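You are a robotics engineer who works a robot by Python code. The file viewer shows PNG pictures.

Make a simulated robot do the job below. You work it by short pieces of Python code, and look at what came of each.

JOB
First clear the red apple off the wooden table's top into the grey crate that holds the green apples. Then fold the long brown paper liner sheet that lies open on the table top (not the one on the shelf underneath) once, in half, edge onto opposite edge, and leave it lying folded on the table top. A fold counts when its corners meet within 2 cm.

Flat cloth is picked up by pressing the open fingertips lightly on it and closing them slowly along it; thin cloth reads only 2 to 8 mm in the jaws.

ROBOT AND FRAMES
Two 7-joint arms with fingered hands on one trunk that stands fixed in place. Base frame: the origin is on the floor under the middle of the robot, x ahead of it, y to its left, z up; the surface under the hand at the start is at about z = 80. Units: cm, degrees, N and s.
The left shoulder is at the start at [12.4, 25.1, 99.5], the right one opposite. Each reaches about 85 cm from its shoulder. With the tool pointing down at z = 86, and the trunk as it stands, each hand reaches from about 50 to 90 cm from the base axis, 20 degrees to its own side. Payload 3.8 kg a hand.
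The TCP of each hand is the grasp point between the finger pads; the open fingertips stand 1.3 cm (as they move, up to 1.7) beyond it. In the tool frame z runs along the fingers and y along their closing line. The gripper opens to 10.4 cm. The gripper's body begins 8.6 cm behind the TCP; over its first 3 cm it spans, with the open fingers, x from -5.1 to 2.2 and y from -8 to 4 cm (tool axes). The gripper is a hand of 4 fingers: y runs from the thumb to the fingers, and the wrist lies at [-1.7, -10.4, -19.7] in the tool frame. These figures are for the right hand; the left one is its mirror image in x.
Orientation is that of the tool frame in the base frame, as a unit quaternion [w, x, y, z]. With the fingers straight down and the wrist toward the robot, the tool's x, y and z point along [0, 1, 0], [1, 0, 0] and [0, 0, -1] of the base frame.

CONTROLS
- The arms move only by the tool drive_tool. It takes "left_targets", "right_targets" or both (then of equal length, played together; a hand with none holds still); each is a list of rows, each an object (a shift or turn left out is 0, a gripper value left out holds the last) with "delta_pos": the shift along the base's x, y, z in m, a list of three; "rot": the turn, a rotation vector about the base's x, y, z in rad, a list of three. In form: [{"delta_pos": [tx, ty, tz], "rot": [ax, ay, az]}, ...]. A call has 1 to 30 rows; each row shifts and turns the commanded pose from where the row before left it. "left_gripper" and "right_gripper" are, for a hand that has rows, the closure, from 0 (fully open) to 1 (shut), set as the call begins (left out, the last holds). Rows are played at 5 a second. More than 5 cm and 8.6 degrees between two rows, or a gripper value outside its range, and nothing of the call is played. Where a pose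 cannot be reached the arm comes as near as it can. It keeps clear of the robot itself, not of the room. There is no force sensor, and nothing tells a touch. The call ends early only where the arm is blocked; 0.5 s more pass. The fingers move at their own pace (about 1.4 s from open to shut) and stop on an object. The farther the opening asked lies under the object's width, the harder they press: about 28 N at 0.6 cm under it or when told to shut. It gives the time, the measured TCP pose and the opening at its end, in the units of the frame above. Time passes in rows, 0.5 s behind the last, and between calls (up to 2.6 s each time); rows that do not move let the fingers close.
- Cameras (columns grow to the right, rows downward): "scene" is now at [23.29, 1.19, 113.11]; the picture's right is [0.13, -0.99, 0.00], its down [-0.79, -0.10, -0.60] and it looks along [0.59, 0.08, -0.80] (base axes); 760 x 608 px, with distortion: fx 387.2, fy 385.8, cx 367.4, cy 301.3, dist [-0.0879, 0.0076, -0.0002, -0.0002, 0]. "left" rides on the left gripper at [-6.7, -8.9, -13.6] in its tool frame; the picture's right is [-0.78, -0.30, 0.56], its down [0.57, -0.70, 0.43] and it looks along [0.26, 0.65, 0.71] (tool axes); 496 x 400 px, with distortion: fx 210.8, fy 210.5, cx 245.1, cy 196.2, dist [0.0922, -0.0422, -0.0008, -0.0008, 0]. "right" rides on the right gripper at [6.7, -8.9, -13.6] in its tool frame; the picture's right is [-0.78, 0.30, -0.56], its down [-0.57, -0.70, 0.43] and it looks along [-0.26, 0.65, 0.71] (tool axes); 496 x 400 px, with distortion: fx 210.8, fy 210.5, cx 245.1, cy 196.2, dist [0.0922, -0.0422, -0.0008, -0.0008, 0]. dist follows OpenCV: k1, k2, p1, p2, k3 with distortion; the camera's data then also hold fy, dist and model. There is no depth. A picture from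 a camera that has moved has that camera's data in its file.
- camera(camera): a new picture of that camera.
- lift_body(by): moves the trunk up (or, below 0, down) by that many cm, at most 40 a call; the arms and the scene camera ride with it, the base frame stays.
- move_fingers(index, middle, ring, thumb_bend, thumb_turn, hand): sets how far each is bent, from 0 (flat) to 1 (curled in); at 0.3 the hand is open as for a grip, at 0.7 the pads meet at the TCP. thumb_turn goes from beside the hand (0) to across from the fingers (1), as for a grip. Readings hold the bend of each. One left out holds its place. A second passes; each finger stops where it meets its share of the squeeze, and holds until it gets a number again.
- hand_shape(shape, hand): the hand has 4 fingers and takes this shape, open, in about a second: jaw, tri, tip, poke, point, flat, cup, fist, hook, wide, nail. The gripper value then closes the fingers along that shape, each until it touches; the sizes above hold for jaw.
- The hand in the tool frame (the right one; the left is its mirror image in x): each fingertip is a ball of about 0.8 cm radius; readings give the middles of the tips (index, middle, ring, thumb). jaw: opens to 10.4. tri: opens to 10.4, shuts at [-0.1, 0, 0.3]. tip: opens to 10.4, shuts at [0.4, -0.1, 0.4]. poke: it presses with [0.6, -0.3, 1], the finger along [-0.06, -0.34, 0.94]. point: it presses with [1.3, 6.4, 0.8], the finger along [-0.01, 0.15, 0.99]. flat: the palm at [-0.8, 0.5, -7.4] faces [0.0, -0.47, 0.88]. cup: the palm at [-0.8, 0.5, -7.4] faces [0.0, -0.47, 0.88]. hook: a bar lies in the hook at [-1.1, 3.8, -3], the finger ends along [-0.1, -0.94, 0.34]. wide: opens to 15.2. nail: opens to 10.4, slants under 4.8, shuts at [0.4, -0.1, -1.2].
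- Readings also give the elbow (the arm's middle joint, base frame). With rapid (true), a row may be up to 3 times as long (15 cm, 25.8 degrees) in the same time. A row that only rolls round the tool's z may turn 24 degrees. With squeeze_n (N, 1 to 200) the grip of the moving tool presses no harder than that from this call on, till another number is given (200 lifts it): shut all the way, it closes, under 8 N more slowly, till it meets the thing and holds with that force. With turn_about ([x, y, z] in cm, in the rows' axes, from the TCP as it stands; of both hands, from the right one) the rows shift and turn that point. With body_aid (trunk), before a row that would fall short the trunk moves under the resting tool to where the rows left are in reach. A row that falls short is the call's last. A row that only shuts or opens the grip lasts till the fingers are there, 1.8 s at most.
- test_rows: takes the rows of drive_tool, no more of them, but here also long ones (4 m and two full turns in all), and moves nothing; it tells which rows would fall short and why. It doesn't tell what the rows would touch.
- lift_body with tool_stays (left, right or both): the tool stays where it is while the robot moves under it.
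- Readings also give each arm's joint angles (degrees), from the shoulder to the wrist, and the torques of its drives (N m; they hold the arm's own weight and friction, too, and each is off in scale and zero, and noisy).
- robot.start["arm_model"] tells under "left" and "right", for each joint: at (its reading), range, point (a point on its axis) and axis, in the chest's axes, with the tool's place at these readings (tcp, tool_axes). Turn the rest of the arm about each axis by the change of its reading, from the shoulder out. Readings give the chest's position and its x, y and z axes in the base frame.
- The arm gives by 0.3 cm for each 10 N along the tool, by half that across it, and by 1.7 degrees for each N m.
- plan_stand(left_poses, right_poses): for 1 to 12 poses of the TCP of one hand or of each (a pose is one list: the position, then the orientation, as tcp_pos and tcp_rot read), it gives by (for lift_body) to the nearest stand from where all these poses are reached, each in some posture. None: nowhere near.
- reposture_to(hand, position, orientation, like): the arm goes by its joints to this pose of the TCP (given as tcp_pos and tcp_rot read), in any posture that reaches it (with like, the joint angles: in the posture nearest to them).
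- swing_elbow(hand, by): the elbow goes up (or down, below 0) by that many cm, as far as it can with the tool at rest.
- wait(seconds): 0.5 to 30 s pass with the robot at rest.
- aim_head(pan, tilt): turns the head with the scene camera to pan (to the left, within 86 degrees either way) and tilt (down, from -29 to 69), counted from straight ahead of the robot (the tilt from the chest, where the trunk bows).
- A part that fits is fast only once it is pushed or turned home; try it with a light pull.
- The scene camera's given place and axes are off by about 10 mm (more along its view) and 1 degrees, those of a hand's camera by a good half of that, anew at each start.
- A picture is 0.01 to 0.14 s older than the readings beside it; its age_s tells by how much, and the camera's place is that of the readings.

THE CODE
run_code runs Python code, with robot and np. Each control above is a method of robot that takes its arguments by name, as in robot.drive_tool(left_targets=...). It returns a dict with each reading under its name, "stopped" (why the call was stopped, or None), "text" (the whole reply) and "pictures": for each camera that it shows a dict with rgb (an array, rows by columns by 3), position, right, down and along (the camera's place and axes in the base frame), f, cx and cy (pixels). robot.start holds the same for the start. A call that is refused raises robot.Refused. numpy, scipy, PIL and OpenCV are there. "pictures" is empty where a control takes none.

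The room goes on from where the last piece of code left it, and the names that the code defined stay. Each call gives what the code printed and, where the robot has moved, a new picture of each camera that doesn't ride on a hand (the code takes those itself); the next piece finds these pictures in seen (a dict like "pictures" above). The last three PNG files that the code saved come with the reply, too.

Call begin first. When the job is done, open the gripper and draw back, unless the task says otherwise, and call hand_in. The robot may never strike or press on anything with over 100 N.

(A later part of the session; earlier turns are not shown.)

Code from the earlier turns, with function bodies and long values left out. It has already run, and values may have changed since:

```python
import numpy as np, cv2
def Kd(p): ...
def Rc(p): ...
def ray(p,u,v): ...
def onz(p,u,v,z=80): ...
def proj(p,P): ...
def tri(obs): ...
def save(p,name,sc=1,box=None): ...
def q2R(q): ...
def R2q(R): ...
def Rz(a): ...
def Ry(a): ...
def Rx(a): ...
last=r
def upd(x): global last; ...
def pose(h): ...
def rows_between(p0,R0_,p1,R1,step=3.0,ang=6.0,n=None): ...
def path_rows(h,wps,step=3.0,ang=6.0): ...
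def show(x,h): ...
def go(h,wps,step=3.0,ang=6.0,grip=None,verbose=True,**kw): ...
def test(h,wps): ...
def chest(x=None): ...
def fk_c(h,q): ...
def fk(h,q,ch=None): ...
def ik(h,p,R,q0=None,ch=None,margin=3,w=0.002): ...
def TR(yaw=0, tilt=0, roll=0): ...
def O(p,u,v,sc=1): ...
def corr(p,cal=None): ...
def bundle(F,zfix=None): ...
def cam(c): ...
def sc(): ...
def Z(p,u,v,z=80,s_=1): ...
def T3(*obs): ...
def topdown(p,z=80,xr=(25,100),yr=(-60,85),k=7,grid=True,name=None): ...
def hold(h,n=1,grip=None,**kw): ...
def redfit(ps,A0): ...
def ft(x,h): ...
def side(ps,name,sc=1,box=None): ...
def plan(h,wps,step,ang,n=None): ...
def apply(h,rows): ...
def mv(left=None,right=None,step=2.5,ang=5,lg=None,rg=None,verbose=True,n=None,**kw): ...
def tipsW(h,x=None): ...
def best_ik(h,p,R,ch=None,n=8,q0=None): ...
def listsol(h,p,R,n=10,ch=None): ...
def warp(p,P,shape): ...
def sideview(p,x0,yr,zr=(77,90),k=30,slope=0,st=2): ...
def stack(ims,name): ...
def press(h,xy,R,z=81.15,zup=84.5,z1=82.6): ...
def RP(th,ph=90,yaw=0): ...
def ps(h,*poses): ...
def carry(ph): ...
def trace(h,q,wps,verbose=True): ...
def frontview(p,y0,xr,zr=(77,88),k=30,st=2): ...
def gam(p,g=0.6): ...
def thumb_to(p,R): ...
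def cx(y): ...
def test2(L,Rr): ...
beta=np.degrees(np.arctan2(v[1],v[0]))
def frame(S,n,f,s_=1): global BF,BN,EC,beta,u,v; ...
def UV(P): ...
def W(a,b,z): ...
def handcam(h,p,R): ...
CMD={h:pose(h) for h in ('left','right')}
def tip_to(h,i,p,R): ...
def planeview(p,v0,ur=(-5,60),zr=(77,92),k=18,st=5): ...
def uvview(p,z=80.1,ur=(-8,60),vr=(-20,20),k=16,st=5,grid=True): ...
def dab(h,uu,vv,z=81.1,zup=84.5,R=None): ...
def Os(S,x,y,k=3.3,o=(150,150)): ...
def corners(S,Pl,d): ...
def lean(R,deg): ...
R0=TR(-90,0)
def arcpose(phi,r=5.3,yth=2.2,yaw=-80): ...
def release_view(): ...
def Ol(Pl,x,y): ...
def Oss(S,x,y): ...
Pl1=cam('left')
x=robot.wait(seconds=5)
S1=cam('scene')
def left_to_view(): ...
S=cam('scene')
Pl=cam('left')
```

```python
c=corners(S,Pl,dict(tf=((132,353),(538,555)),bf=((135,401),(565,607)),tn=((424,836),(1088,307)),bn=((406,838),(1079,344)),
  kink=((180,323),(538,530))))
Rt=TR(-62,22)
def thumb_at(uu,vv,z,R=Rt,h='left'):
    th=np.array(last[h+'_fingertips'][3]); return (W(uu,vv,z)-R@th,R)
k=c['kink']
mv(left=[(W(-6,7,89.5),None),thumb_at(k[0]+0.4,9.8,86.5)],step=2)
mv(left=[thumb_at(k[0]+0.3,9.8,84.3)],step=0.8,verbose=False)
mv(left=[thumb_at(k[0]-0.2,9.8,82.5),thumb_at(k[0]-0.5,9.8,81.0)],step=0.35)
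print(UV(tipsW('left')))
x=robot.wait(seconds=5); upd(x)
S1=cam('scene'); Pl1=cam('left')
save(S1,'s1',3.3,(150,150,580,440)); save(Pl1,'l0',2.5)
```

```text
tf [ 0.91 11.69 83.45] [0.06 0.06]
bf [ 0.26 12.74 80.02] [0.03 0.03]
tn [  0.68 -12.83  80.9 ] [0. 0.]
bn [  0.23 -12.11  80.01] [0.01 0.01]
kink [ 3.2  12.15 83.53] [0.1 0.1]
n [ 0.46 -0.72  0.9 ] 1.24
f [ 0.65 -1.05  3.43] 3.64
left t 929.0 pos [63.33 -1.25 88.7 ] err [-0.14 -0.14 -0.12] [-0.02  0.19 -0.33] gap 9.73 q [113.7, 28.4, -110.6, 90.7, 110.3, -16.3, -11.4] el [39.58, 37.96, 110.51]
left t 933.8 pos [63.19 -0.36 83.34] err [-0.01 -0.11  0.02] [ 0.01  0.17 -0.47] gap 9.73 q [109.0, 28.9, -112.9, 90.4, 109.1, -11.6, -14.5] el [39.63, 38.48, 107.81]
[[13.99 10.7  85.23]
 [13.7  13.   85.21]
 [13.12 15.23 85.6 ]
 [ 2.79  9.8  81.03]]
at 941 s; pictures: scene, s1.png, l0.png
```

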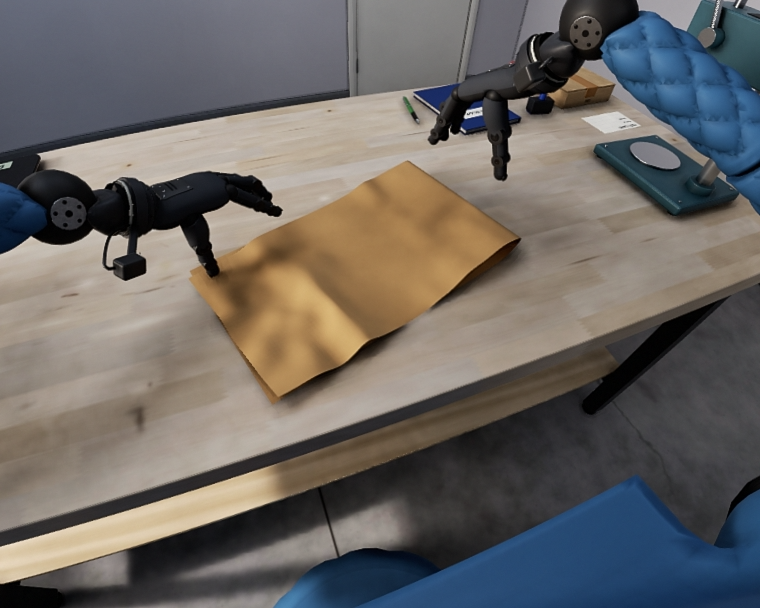

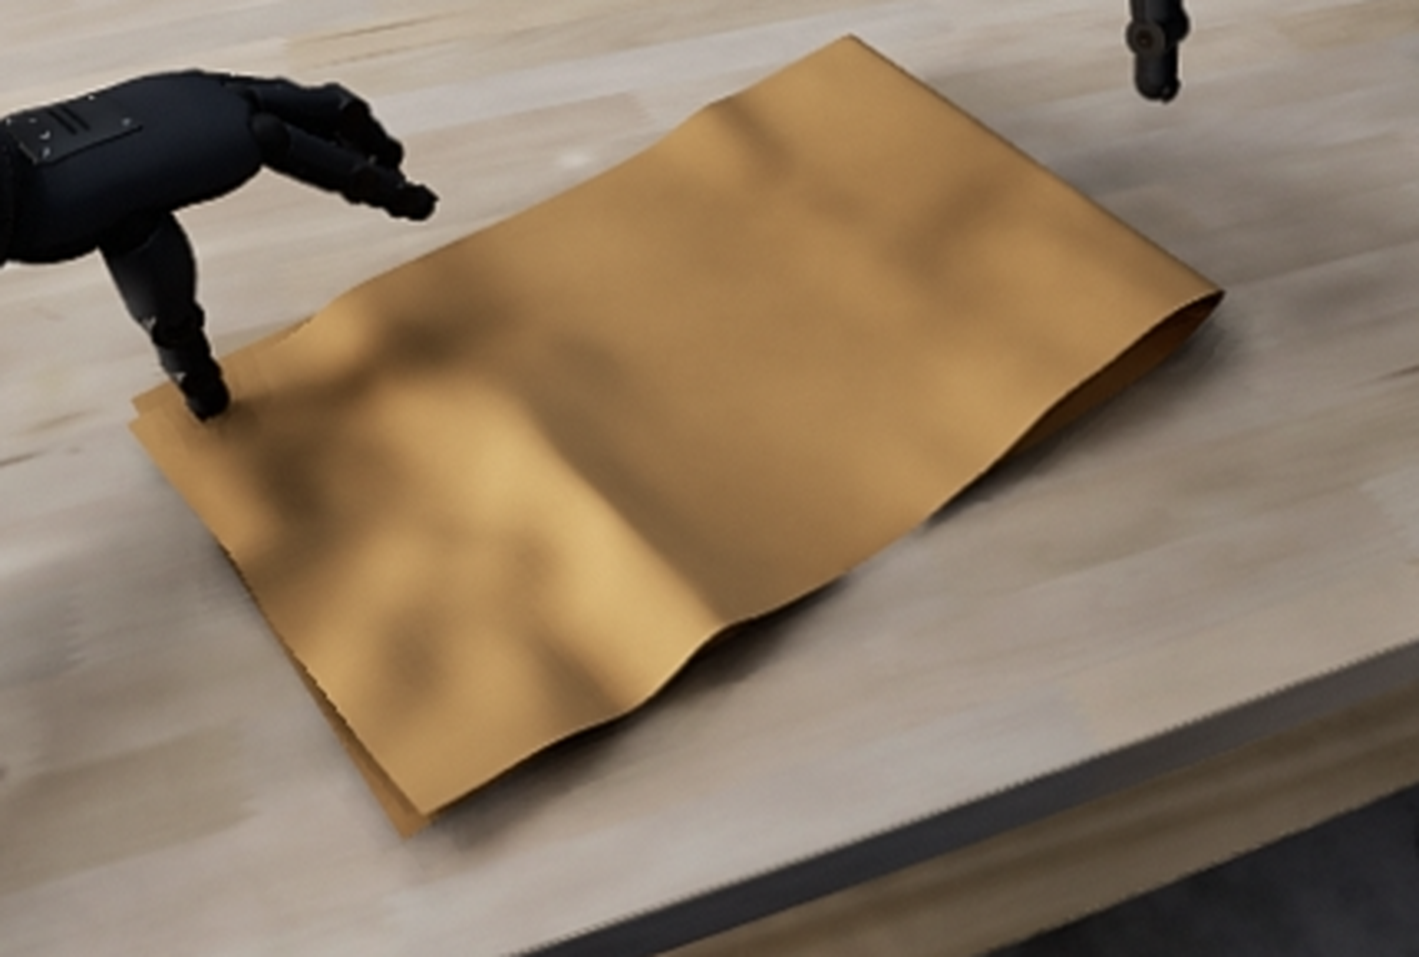

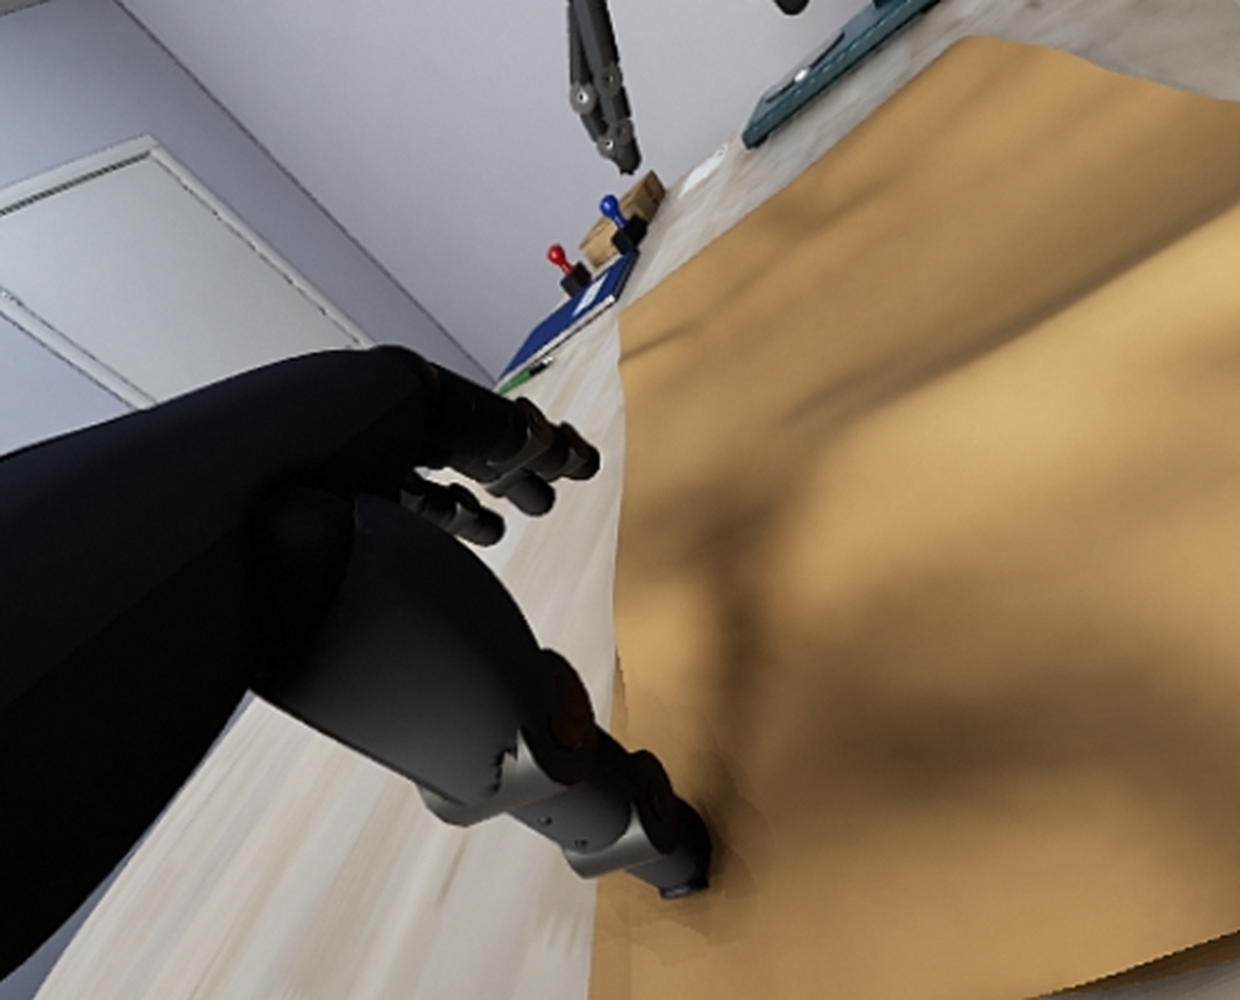

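```python
mv(left=[thumb_at(k[0]-0.4,9.8,82.5)],step=0.3,verbose=False)
mv(left=[thumb_at(k[0],9.8,86.5)],step=0.7,verbose=False)
mv(left=[(W(-6,7,89.5),None),(W(-9,4,86.5),None)],step=2)
S=cam('scene'); Pl=cam('left')
save(S,'s0',3.3,(150,150,580,440)); save(Pl,'l0',2.5)
```

```text
left t 950.1 pos [51.54 14.13 86.59] err [-0.05  0.01  0.09] [-0.02  0.19 -0.33] gap 9.73 q [118.3, 62.8, -117.8, 121.7, 105.1, -16.4, -17.9] el [26.7, 52.57, 109.06]
at 952 s; pictures: scene, s0.png, l0.png
```

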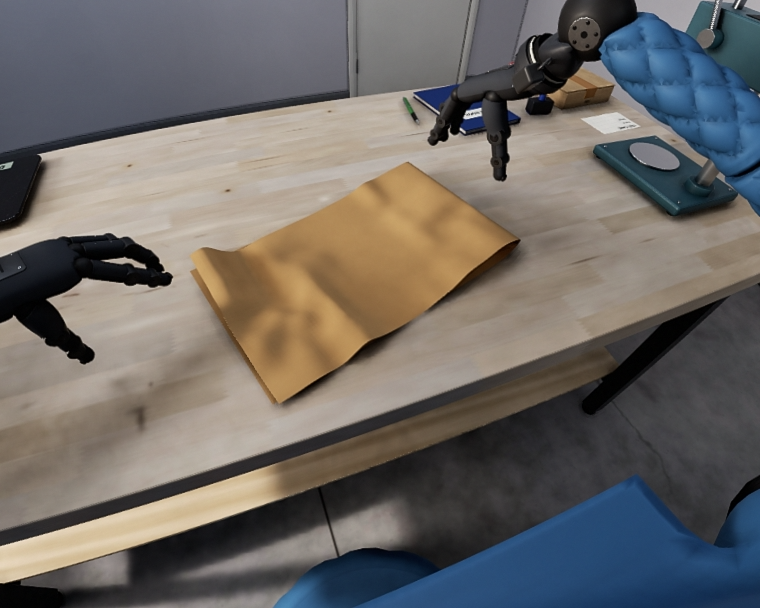

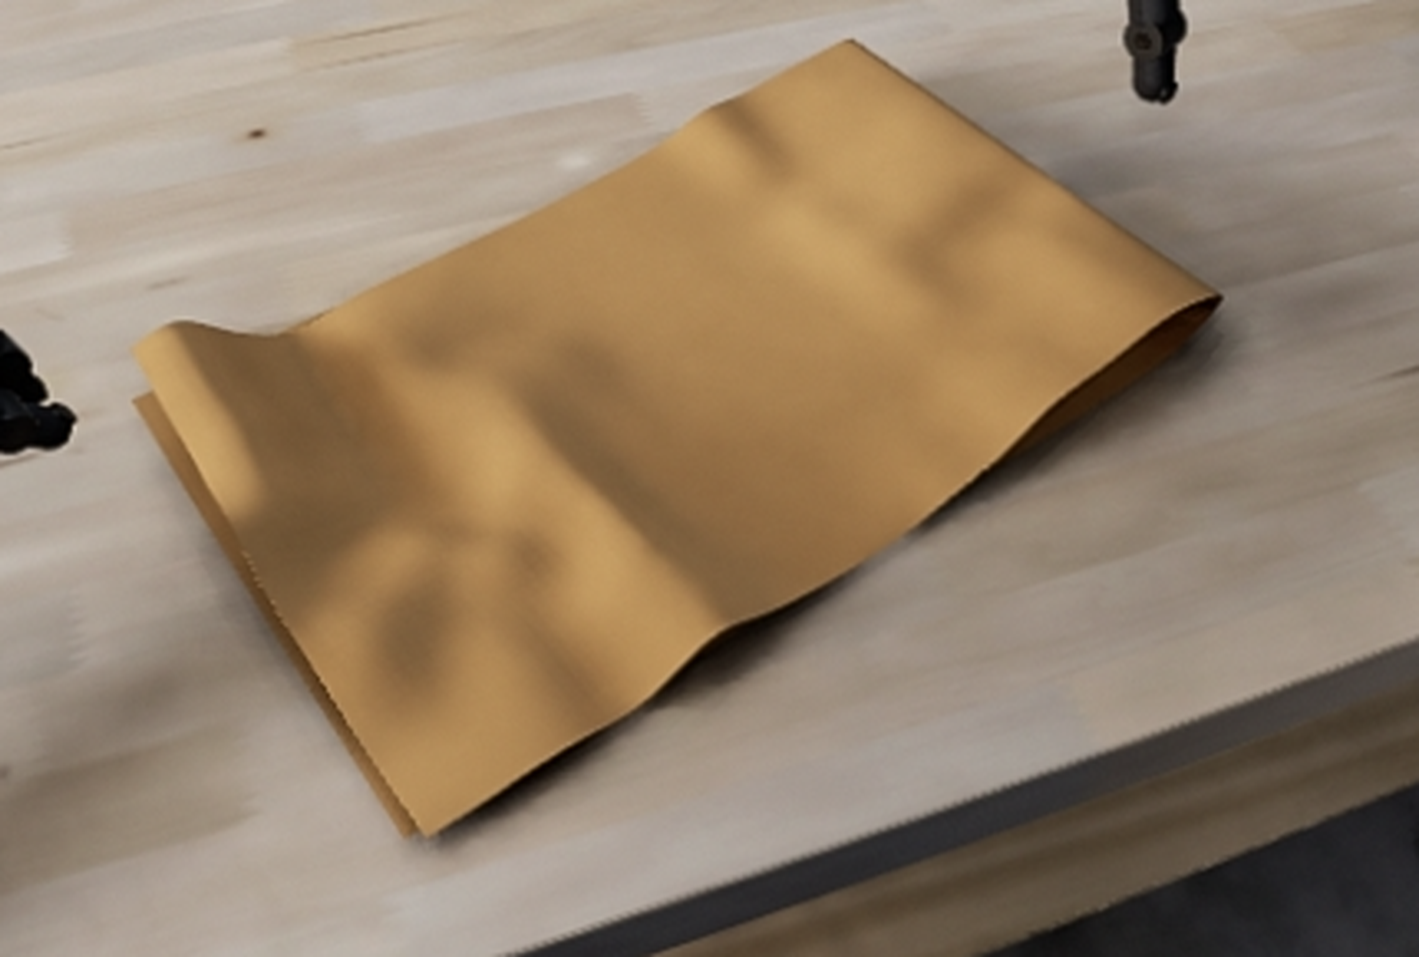

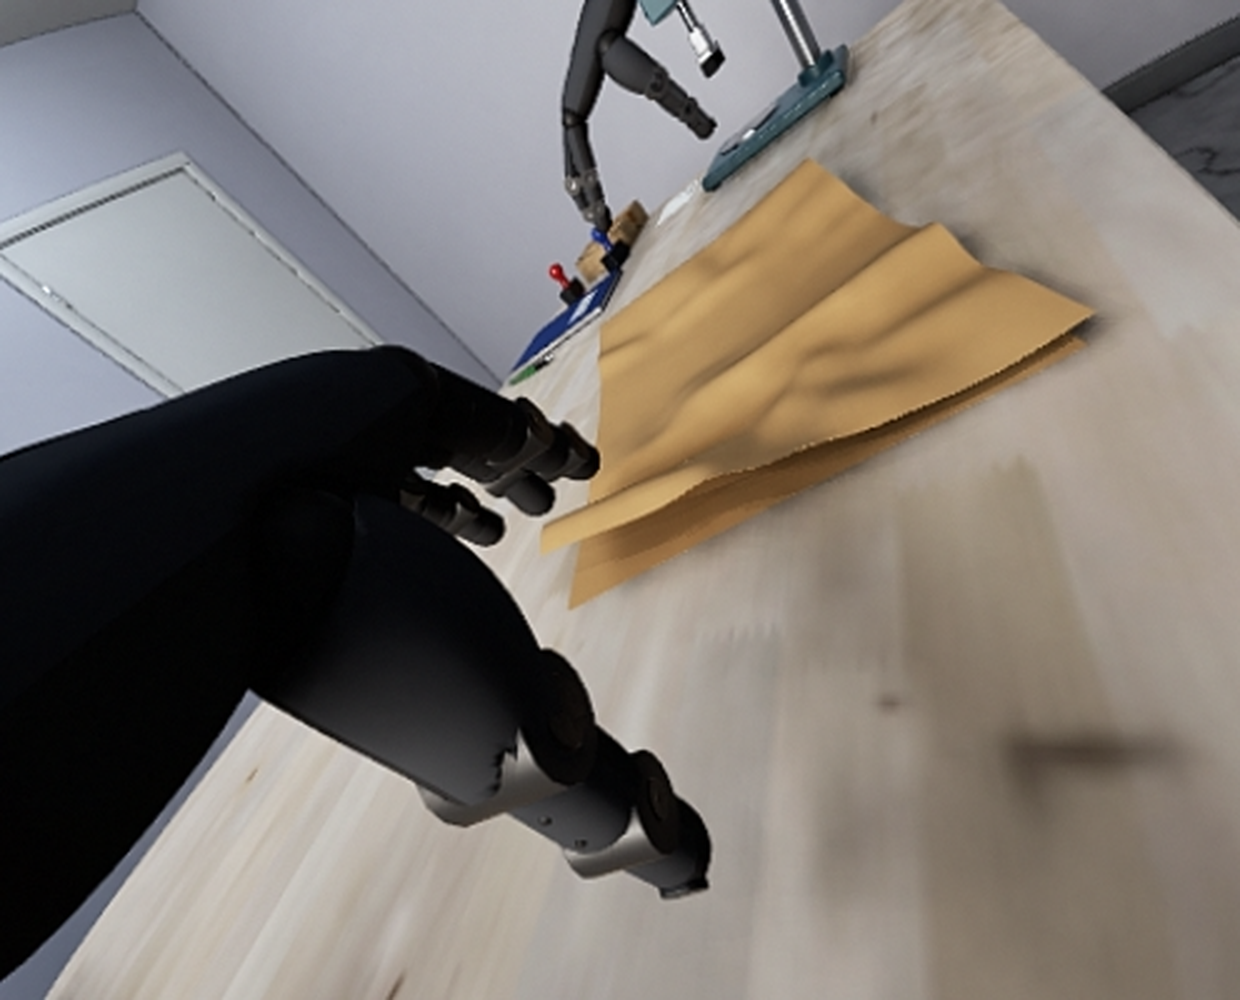

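```python
mv(left=[(W(-14,6,88),None)],verbose=False)
x=robot.lift_body(by=14); upd(x)
for h in ('left','right'): CMD[h]=pose(h); print(h,CMD[h][0],x[h+'_elbow'])
x=robot.aim_head(pan=-8,tilt=55); upd(x)
mv(left=[(np.array([52,24,101]),None)],verbose=False)
mv(right=[(W(20.5,-0.3,90),TR(beta,0.8))],step=3,verbose=False)
mv(right=[(W(20.5,-0.3,82.6),None)],step=1.3,verbose=False)
P0=W(20.5,-0.3,81.0); print(P0)
mv(right=[(P0,None)],step=0.3)
mv(right=[(np.array([57,-11,81.0]),TR(beta+35,0.8))],step=0.6,ang=1.5)
mv(right=[(np.array([56,-6,81.0]),TR(90,0.8))],step=0.6,ang=1.5)
S=cam('scene'); g=topdown(S,80,(20,85),(-35,25),14,name='td')
```

```text
left [ 52.09  19.39 102.04] [21.03, 52.57, 111.44]
right [ 62.07 -33.93 104.83] [27.01, -47.57, 111.23]
[ 56.17 -15.34  81.  ]
right t 966.5 pos [ 56.19 -15.15  81.19] err [0.02 0.19 0.19] [-0.07 -0.36  0.11] gap 9.68 q [43.5, 32.9, -52.3, 98.4, 28.7, -65.2, 34.0] el [24.51, -40.63, 98.64]
right t 972.1 pos [ 56.89 -10.9   81.17] err [-0.11  0.1   0.17] [ 0.08 -0.6  -0.05] gap 10.38 q [52.4, 30.4, -58.0, 85.2, 59.7, -54.8, -10.9] el [27.94, -39.08, 101.06]
right t 978.1 pos [55.83 -5.9  81.05] err [-0.17  0.1   0.05] [ 0.58 -0.23  0.11] gap 10.33 q [60.1, 18.4, -60.0, 64.1, 85.2, -67.3, -60.1] el [31.84, -32.82, 102.98]
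at 979 s; pictures: scene, td.png
```

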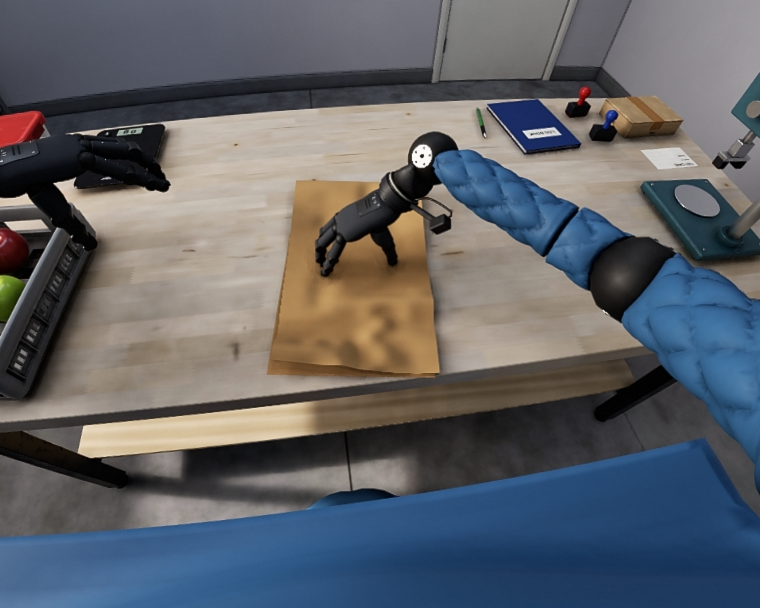

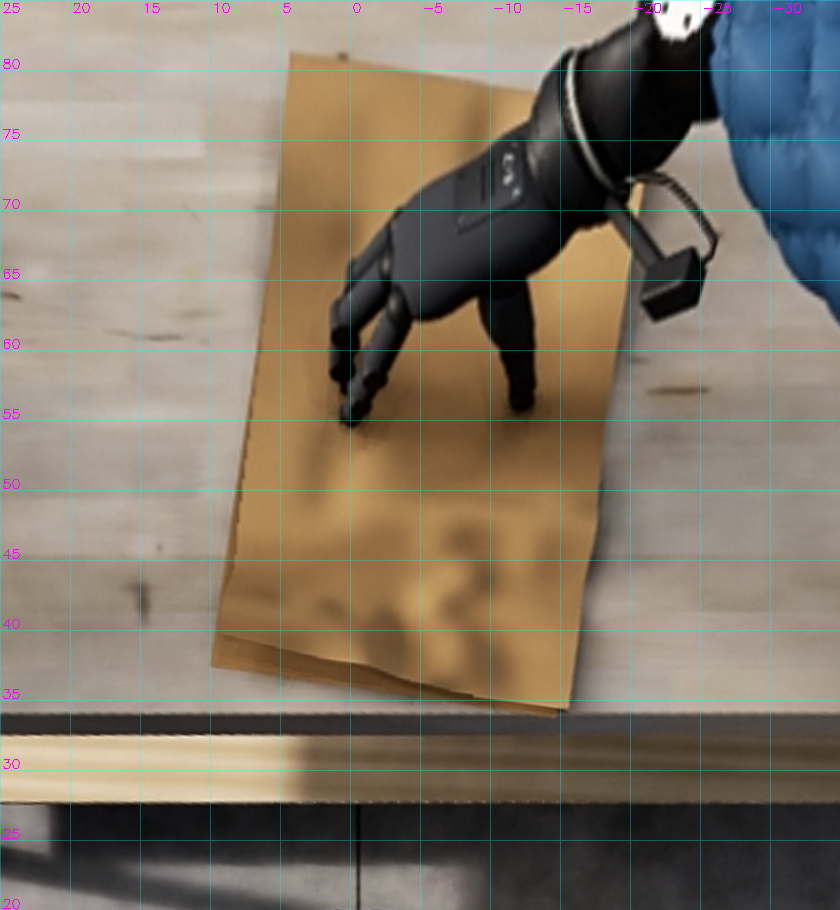

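```python
mv(right=[(np.array([54.5,-6,81.0]),TR(98.5,0.8))],step=0.6,ang=1.2,verbose=False)
mv(right=[(np.array([45.5,-6,81.0]),None)],step=0.6)
S=cam('scene'); g=topdown(S,80,(20,75),(-30,20),16,name='td')
```

```text
right t 986.9 pos [45.43 -5.92 81.26] err [-0.07  0.08  0.26] [ 0.47 -0.02 -0.01] gap 9.59 q [52.8, 29.2, -62.8, 91.3, 82.7, -67.5, -51.7] el [27.91, -38.53, 100.97]
at 988 s; pictures: scene, td.png
```

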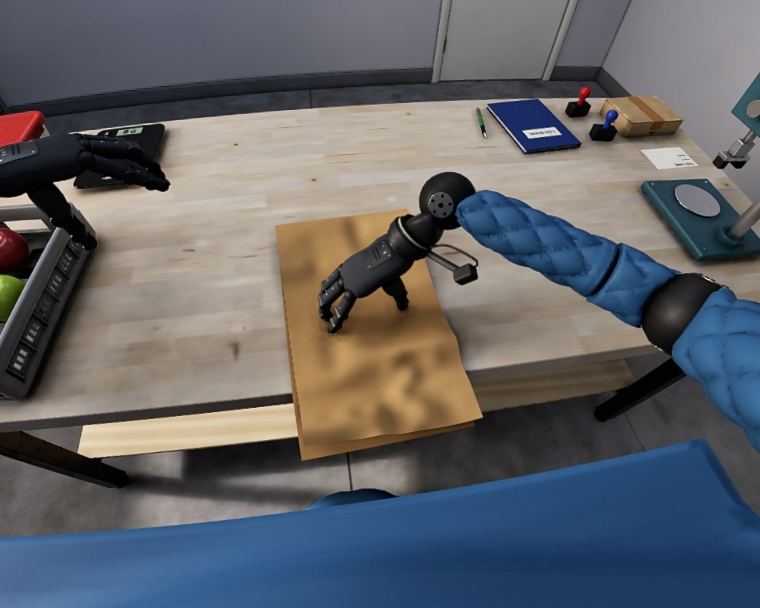

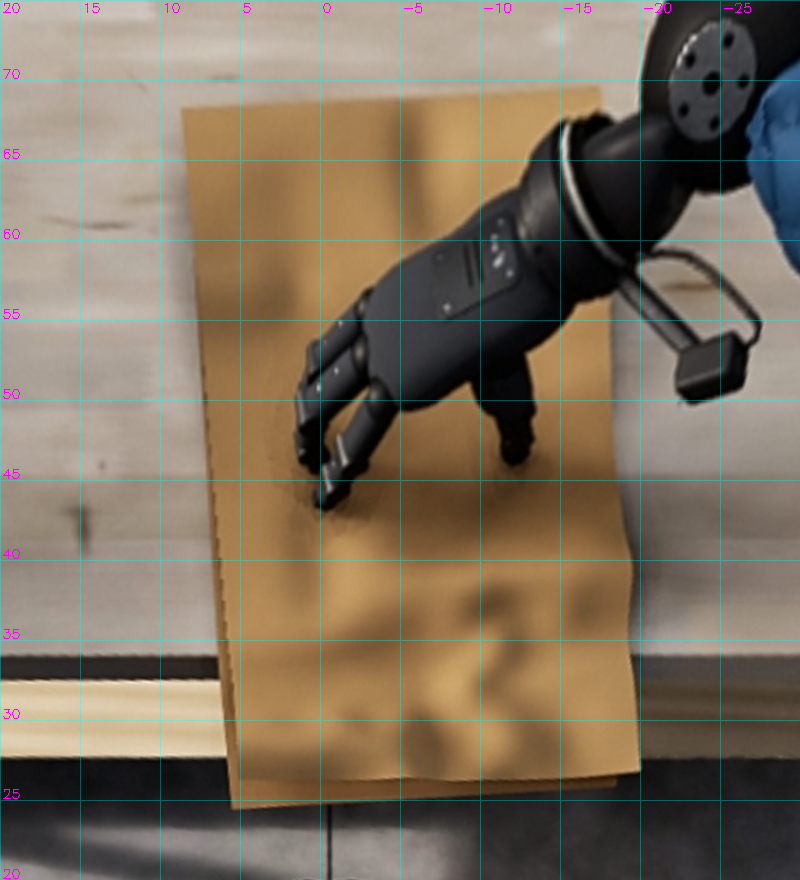

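```python
mv(right=[(np.array([45.3,-6,81.0]),TR(93.5,0.8))],step=0.6,ang=1.0)
mv(right=[(np.array([45.3,-6,82.4]),None)],step=0.4,verbose=False)
mv(right=[(np.array([45.3,-6,87]),None)],step=1.3,verbose=False)
mv(right=[(np.array([42,-6,88]),TR(90,0.8))],step=2,verbose=False)
x=robot.hand_shape(shape='tip',hand='left'); upd(x); CMD['left']=pose('left')
mv(left=[(np.array([42,18,98]),TR(-80,8))],lg=0.0)
mv(left=[(np.array([31,15,90]),R0)])
S=cam('scene'); g=topdown(S,80,(20,75),(-30,20),16,name='td')
Pl=cam('left'); save(Pl,'l0',5,(160,80,340,300))
Pr=cam('right'); save(Pr,'r0',2.5)
print(tipsW('left'))
```

```text
right t 991.3 pos [45.15 -6.04 81.14] err [-0.15 -0.04  0.14] [ 0.47 -0.13  0.05] gap 9.6 q [51.4, 30.7, -62.4, 94.3, 79.6, -65.0, -45.7] el [27.37, -39.31, 100.63]
left t 998.7 pos [42.04 18.03 97.92] err [ 0.04  0.03 -0.08] [-0.03 -0.34  0.03] gap 9.16 q [62.2, 62.8, -57.3, 120.1, 100.7, -59.5, -32.2] el [20.65, 52.46, 111.69]
left t 1000.7 pos [31.03 15.09 90.08] err [0.03 0.09 0.08] [ 0.23 -0.11  0.11] gap 9.16 q [53.9, 62.0, -66.1, 136.3, 81.3, -59.4, -23.8] el [19.41, 52.52, 108.95]
[[29.87  9.32 89.8 ]
 [32.18 15.46 94.59]
 [34.02 15.83 95.54]
 [31.01 21.11 90.03]]
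at 1004 s; pictures: scene, td.png, l0.png, r0.png
```

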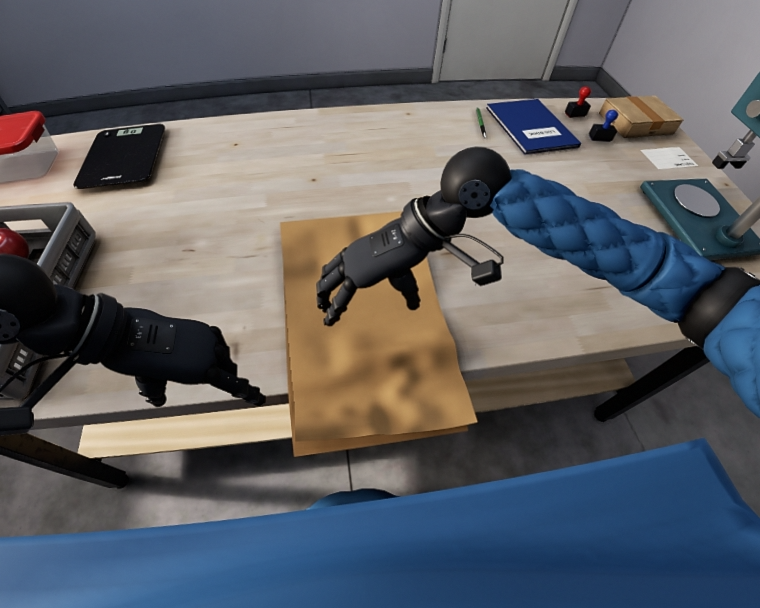

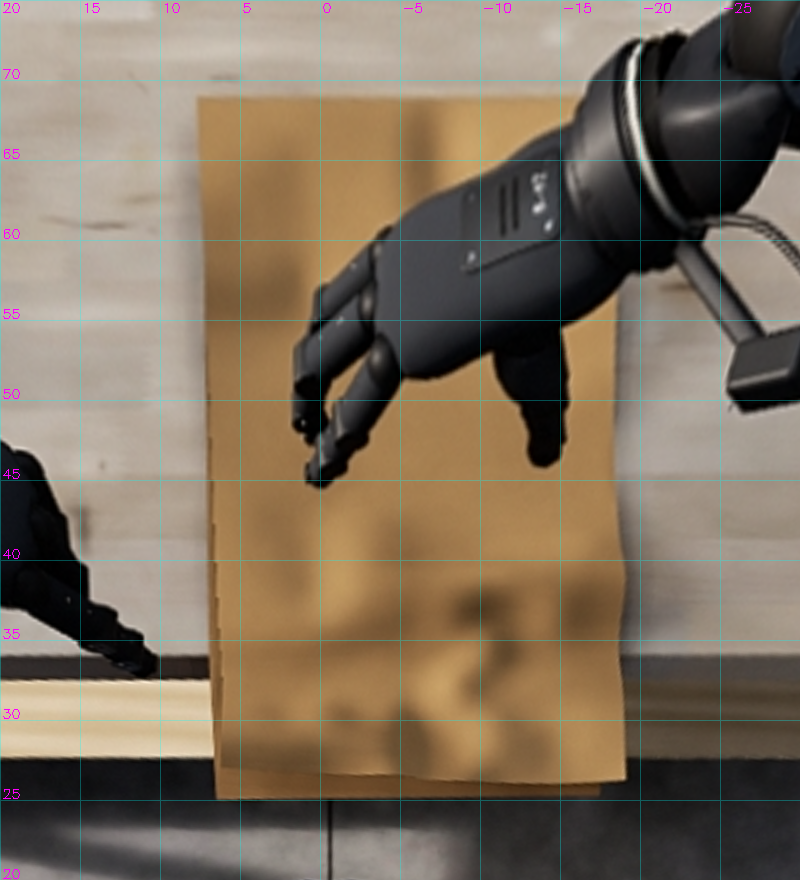

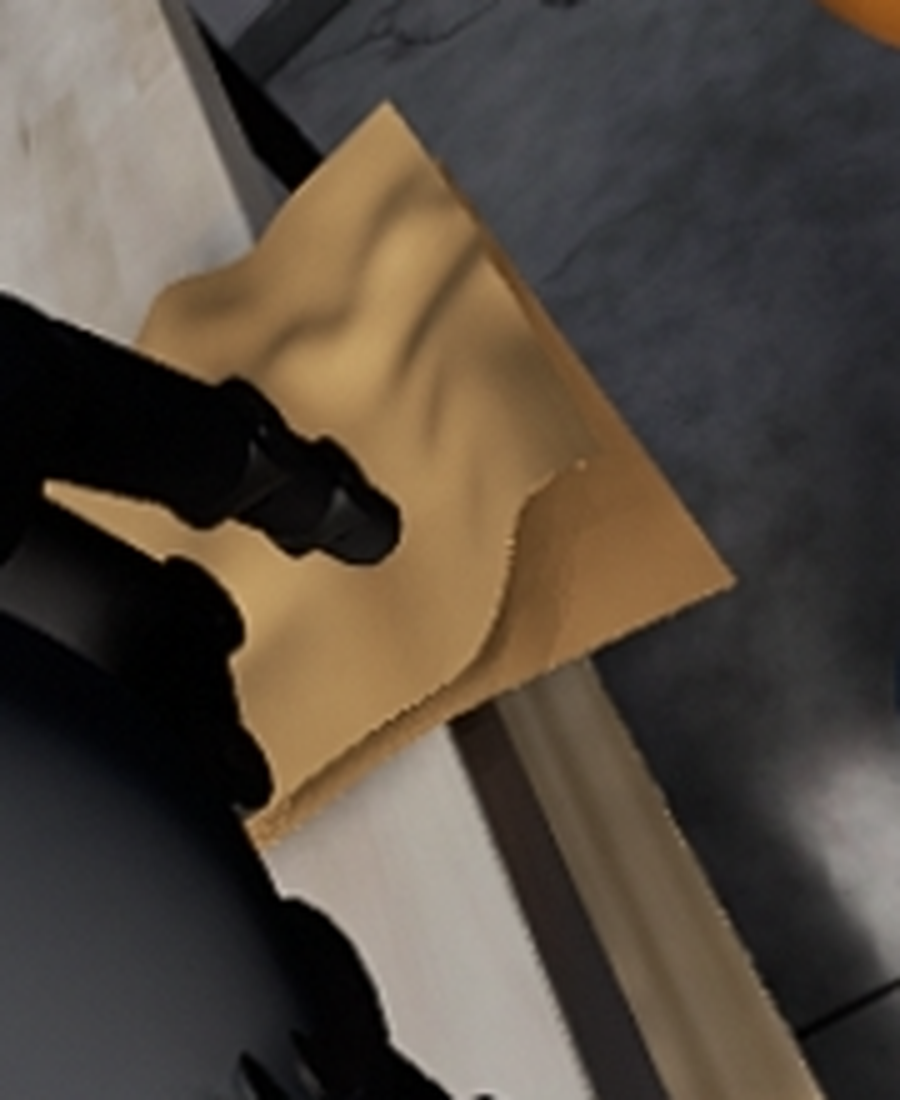

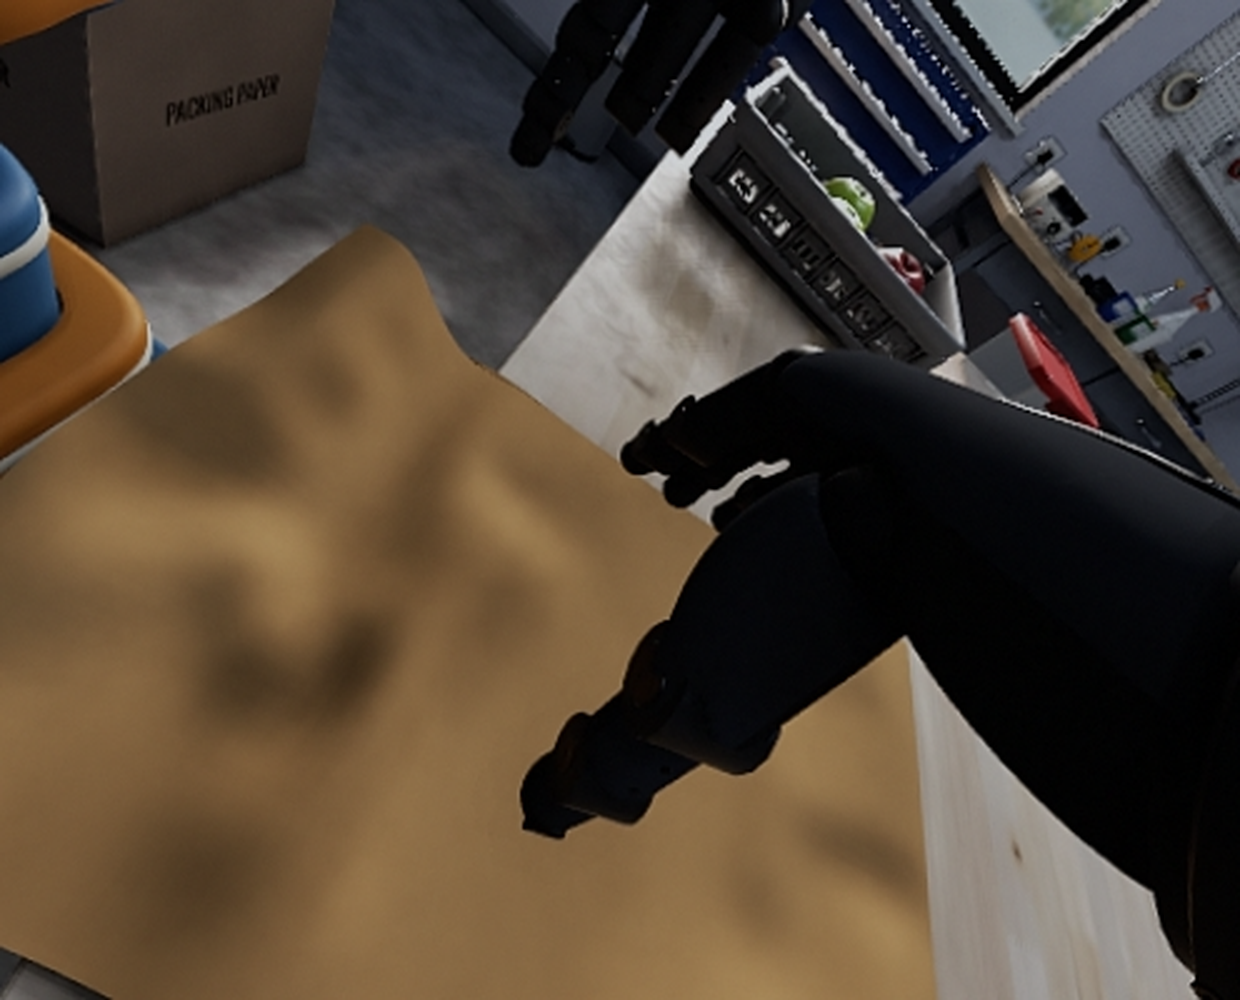

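```python
def Ol2(Pl,x,y): return O(Pl,160+x/5,80+y/5)
print('tf',T3(Ol2(Pl,600,452),O(Pr,358,226,2.5)))
print('tn',T3(Ol2(Pl,386,98),O(S,477.5,423.5)))
print('bf',T3(Ol2(Pl,738,580),O(S,294,457)))
stack([frontview(Pl,5.8,(22,42),(77,86),55,1),frontview(Pr,5.8,(22,42),(77,86),55,1)],'pv')
stack([frontview(Pl,-18.9,(22,42),(77,86),55,1)],'pv2')
```

```text
tf (array([26.08,  5.36, 83.37]), array([0.09, 0.09]))
tn (array([ 25.9 , -18.81,  80.8 ]), array([0.07, 0.07]))
bf (array([25.54,  6.81, 77.36]), array([0., 0.]))
at 1004 s; pictures: pv.png, pv2.png
```

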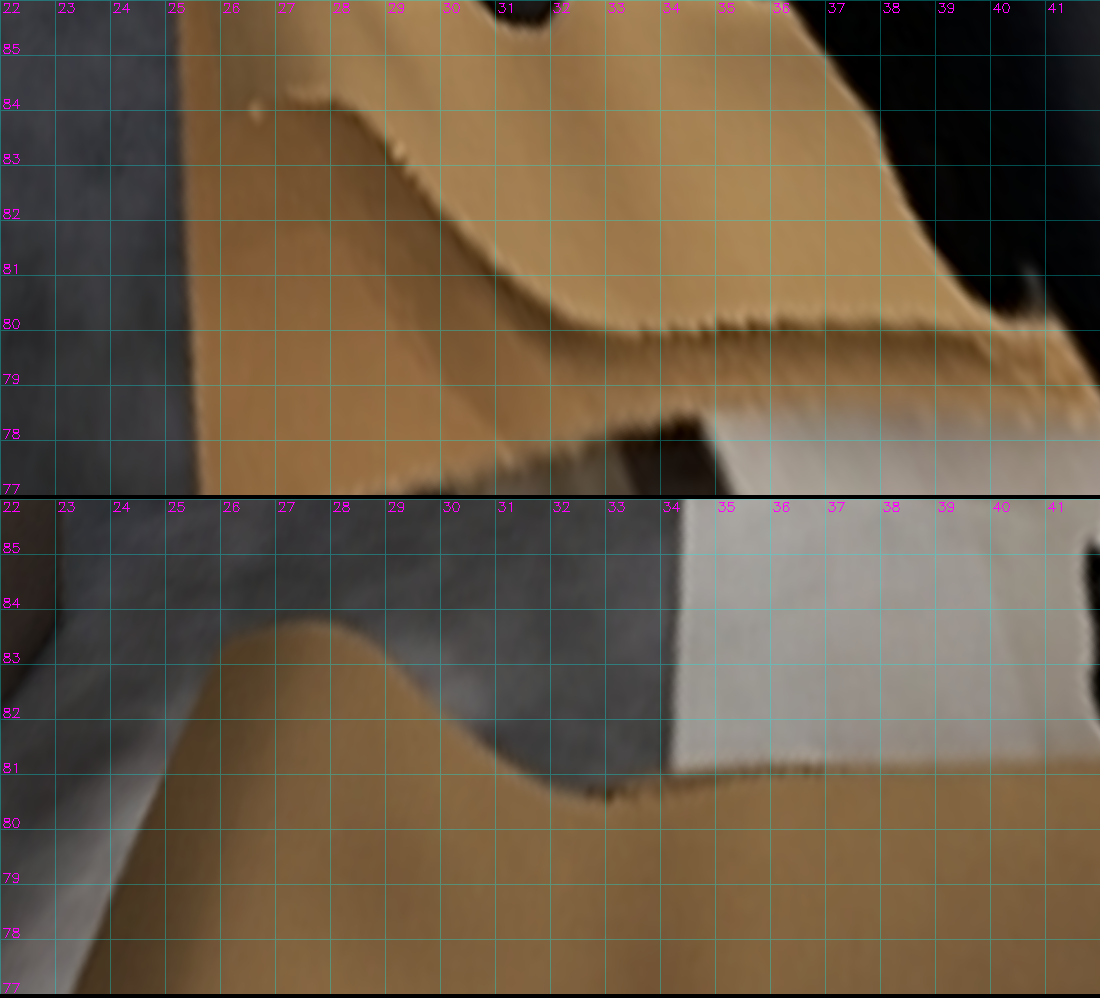

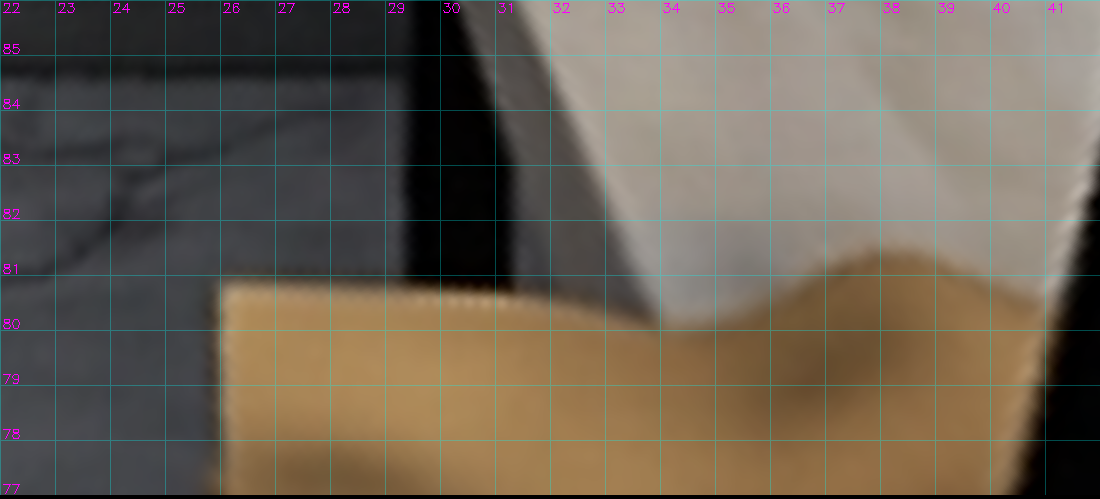

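```python
mv(right=[(np.array([36.7,-4,86]),TR(90,0.6))],step=2,verbose=False)
mv(right=[(np.array([36.7,-4,82.4]),None)],step=0.9,verbose=False)
mv(right=[(np.array([36.7,-4,81.0]),None)],step=0.3)
mv(right=[(np.array([37.4,-4,81.0]),TR(84.8,0.6))],step=0.3,ang=0.8)
print(tipsW('right'))
S=cam('scene'); g=topdown(S,80,(20,75),(-30,20),16,name='td')
Pl=cam('left'); save(Pl,'l0',5,(160,80,340,300))
Pr=cam('right')
stack([frontview(Pl,6.2,(22,42),(77,86),55,1),frontview(Pr,6.2,(22,42),(77,86),55,1)],'pv')
```

```text
right t 1009.9 pos [36.62 -3.81 81.24] err [-0.08  0.19  0.24] [ 0.43 -0.12  0.23] gap 9.6 q [45.8, 35.1, -66.6, 113.4, 66.3, -61.5, -26.0] el [24.48, -41.21, 99.64]
right t 1012.1 pos [37.33 -3.98 81.17] err [-0.07  0.02  0.17] [ 0.2  -0.1   0.04] gap 9.6 q [44.9, 35.2, -65.8, 114.1, 62.2, -61.3, -19.8] el [24.22, -41.25, 98.68]
[[36.71  1.99 80.91]
 [38.92  1.89 80.78]
 [41.35  1.69 81.34]
 [36.76 -9.91 81.05]]
at 1015 s; pictures: scene, td.png, l0.png, pv.png
```

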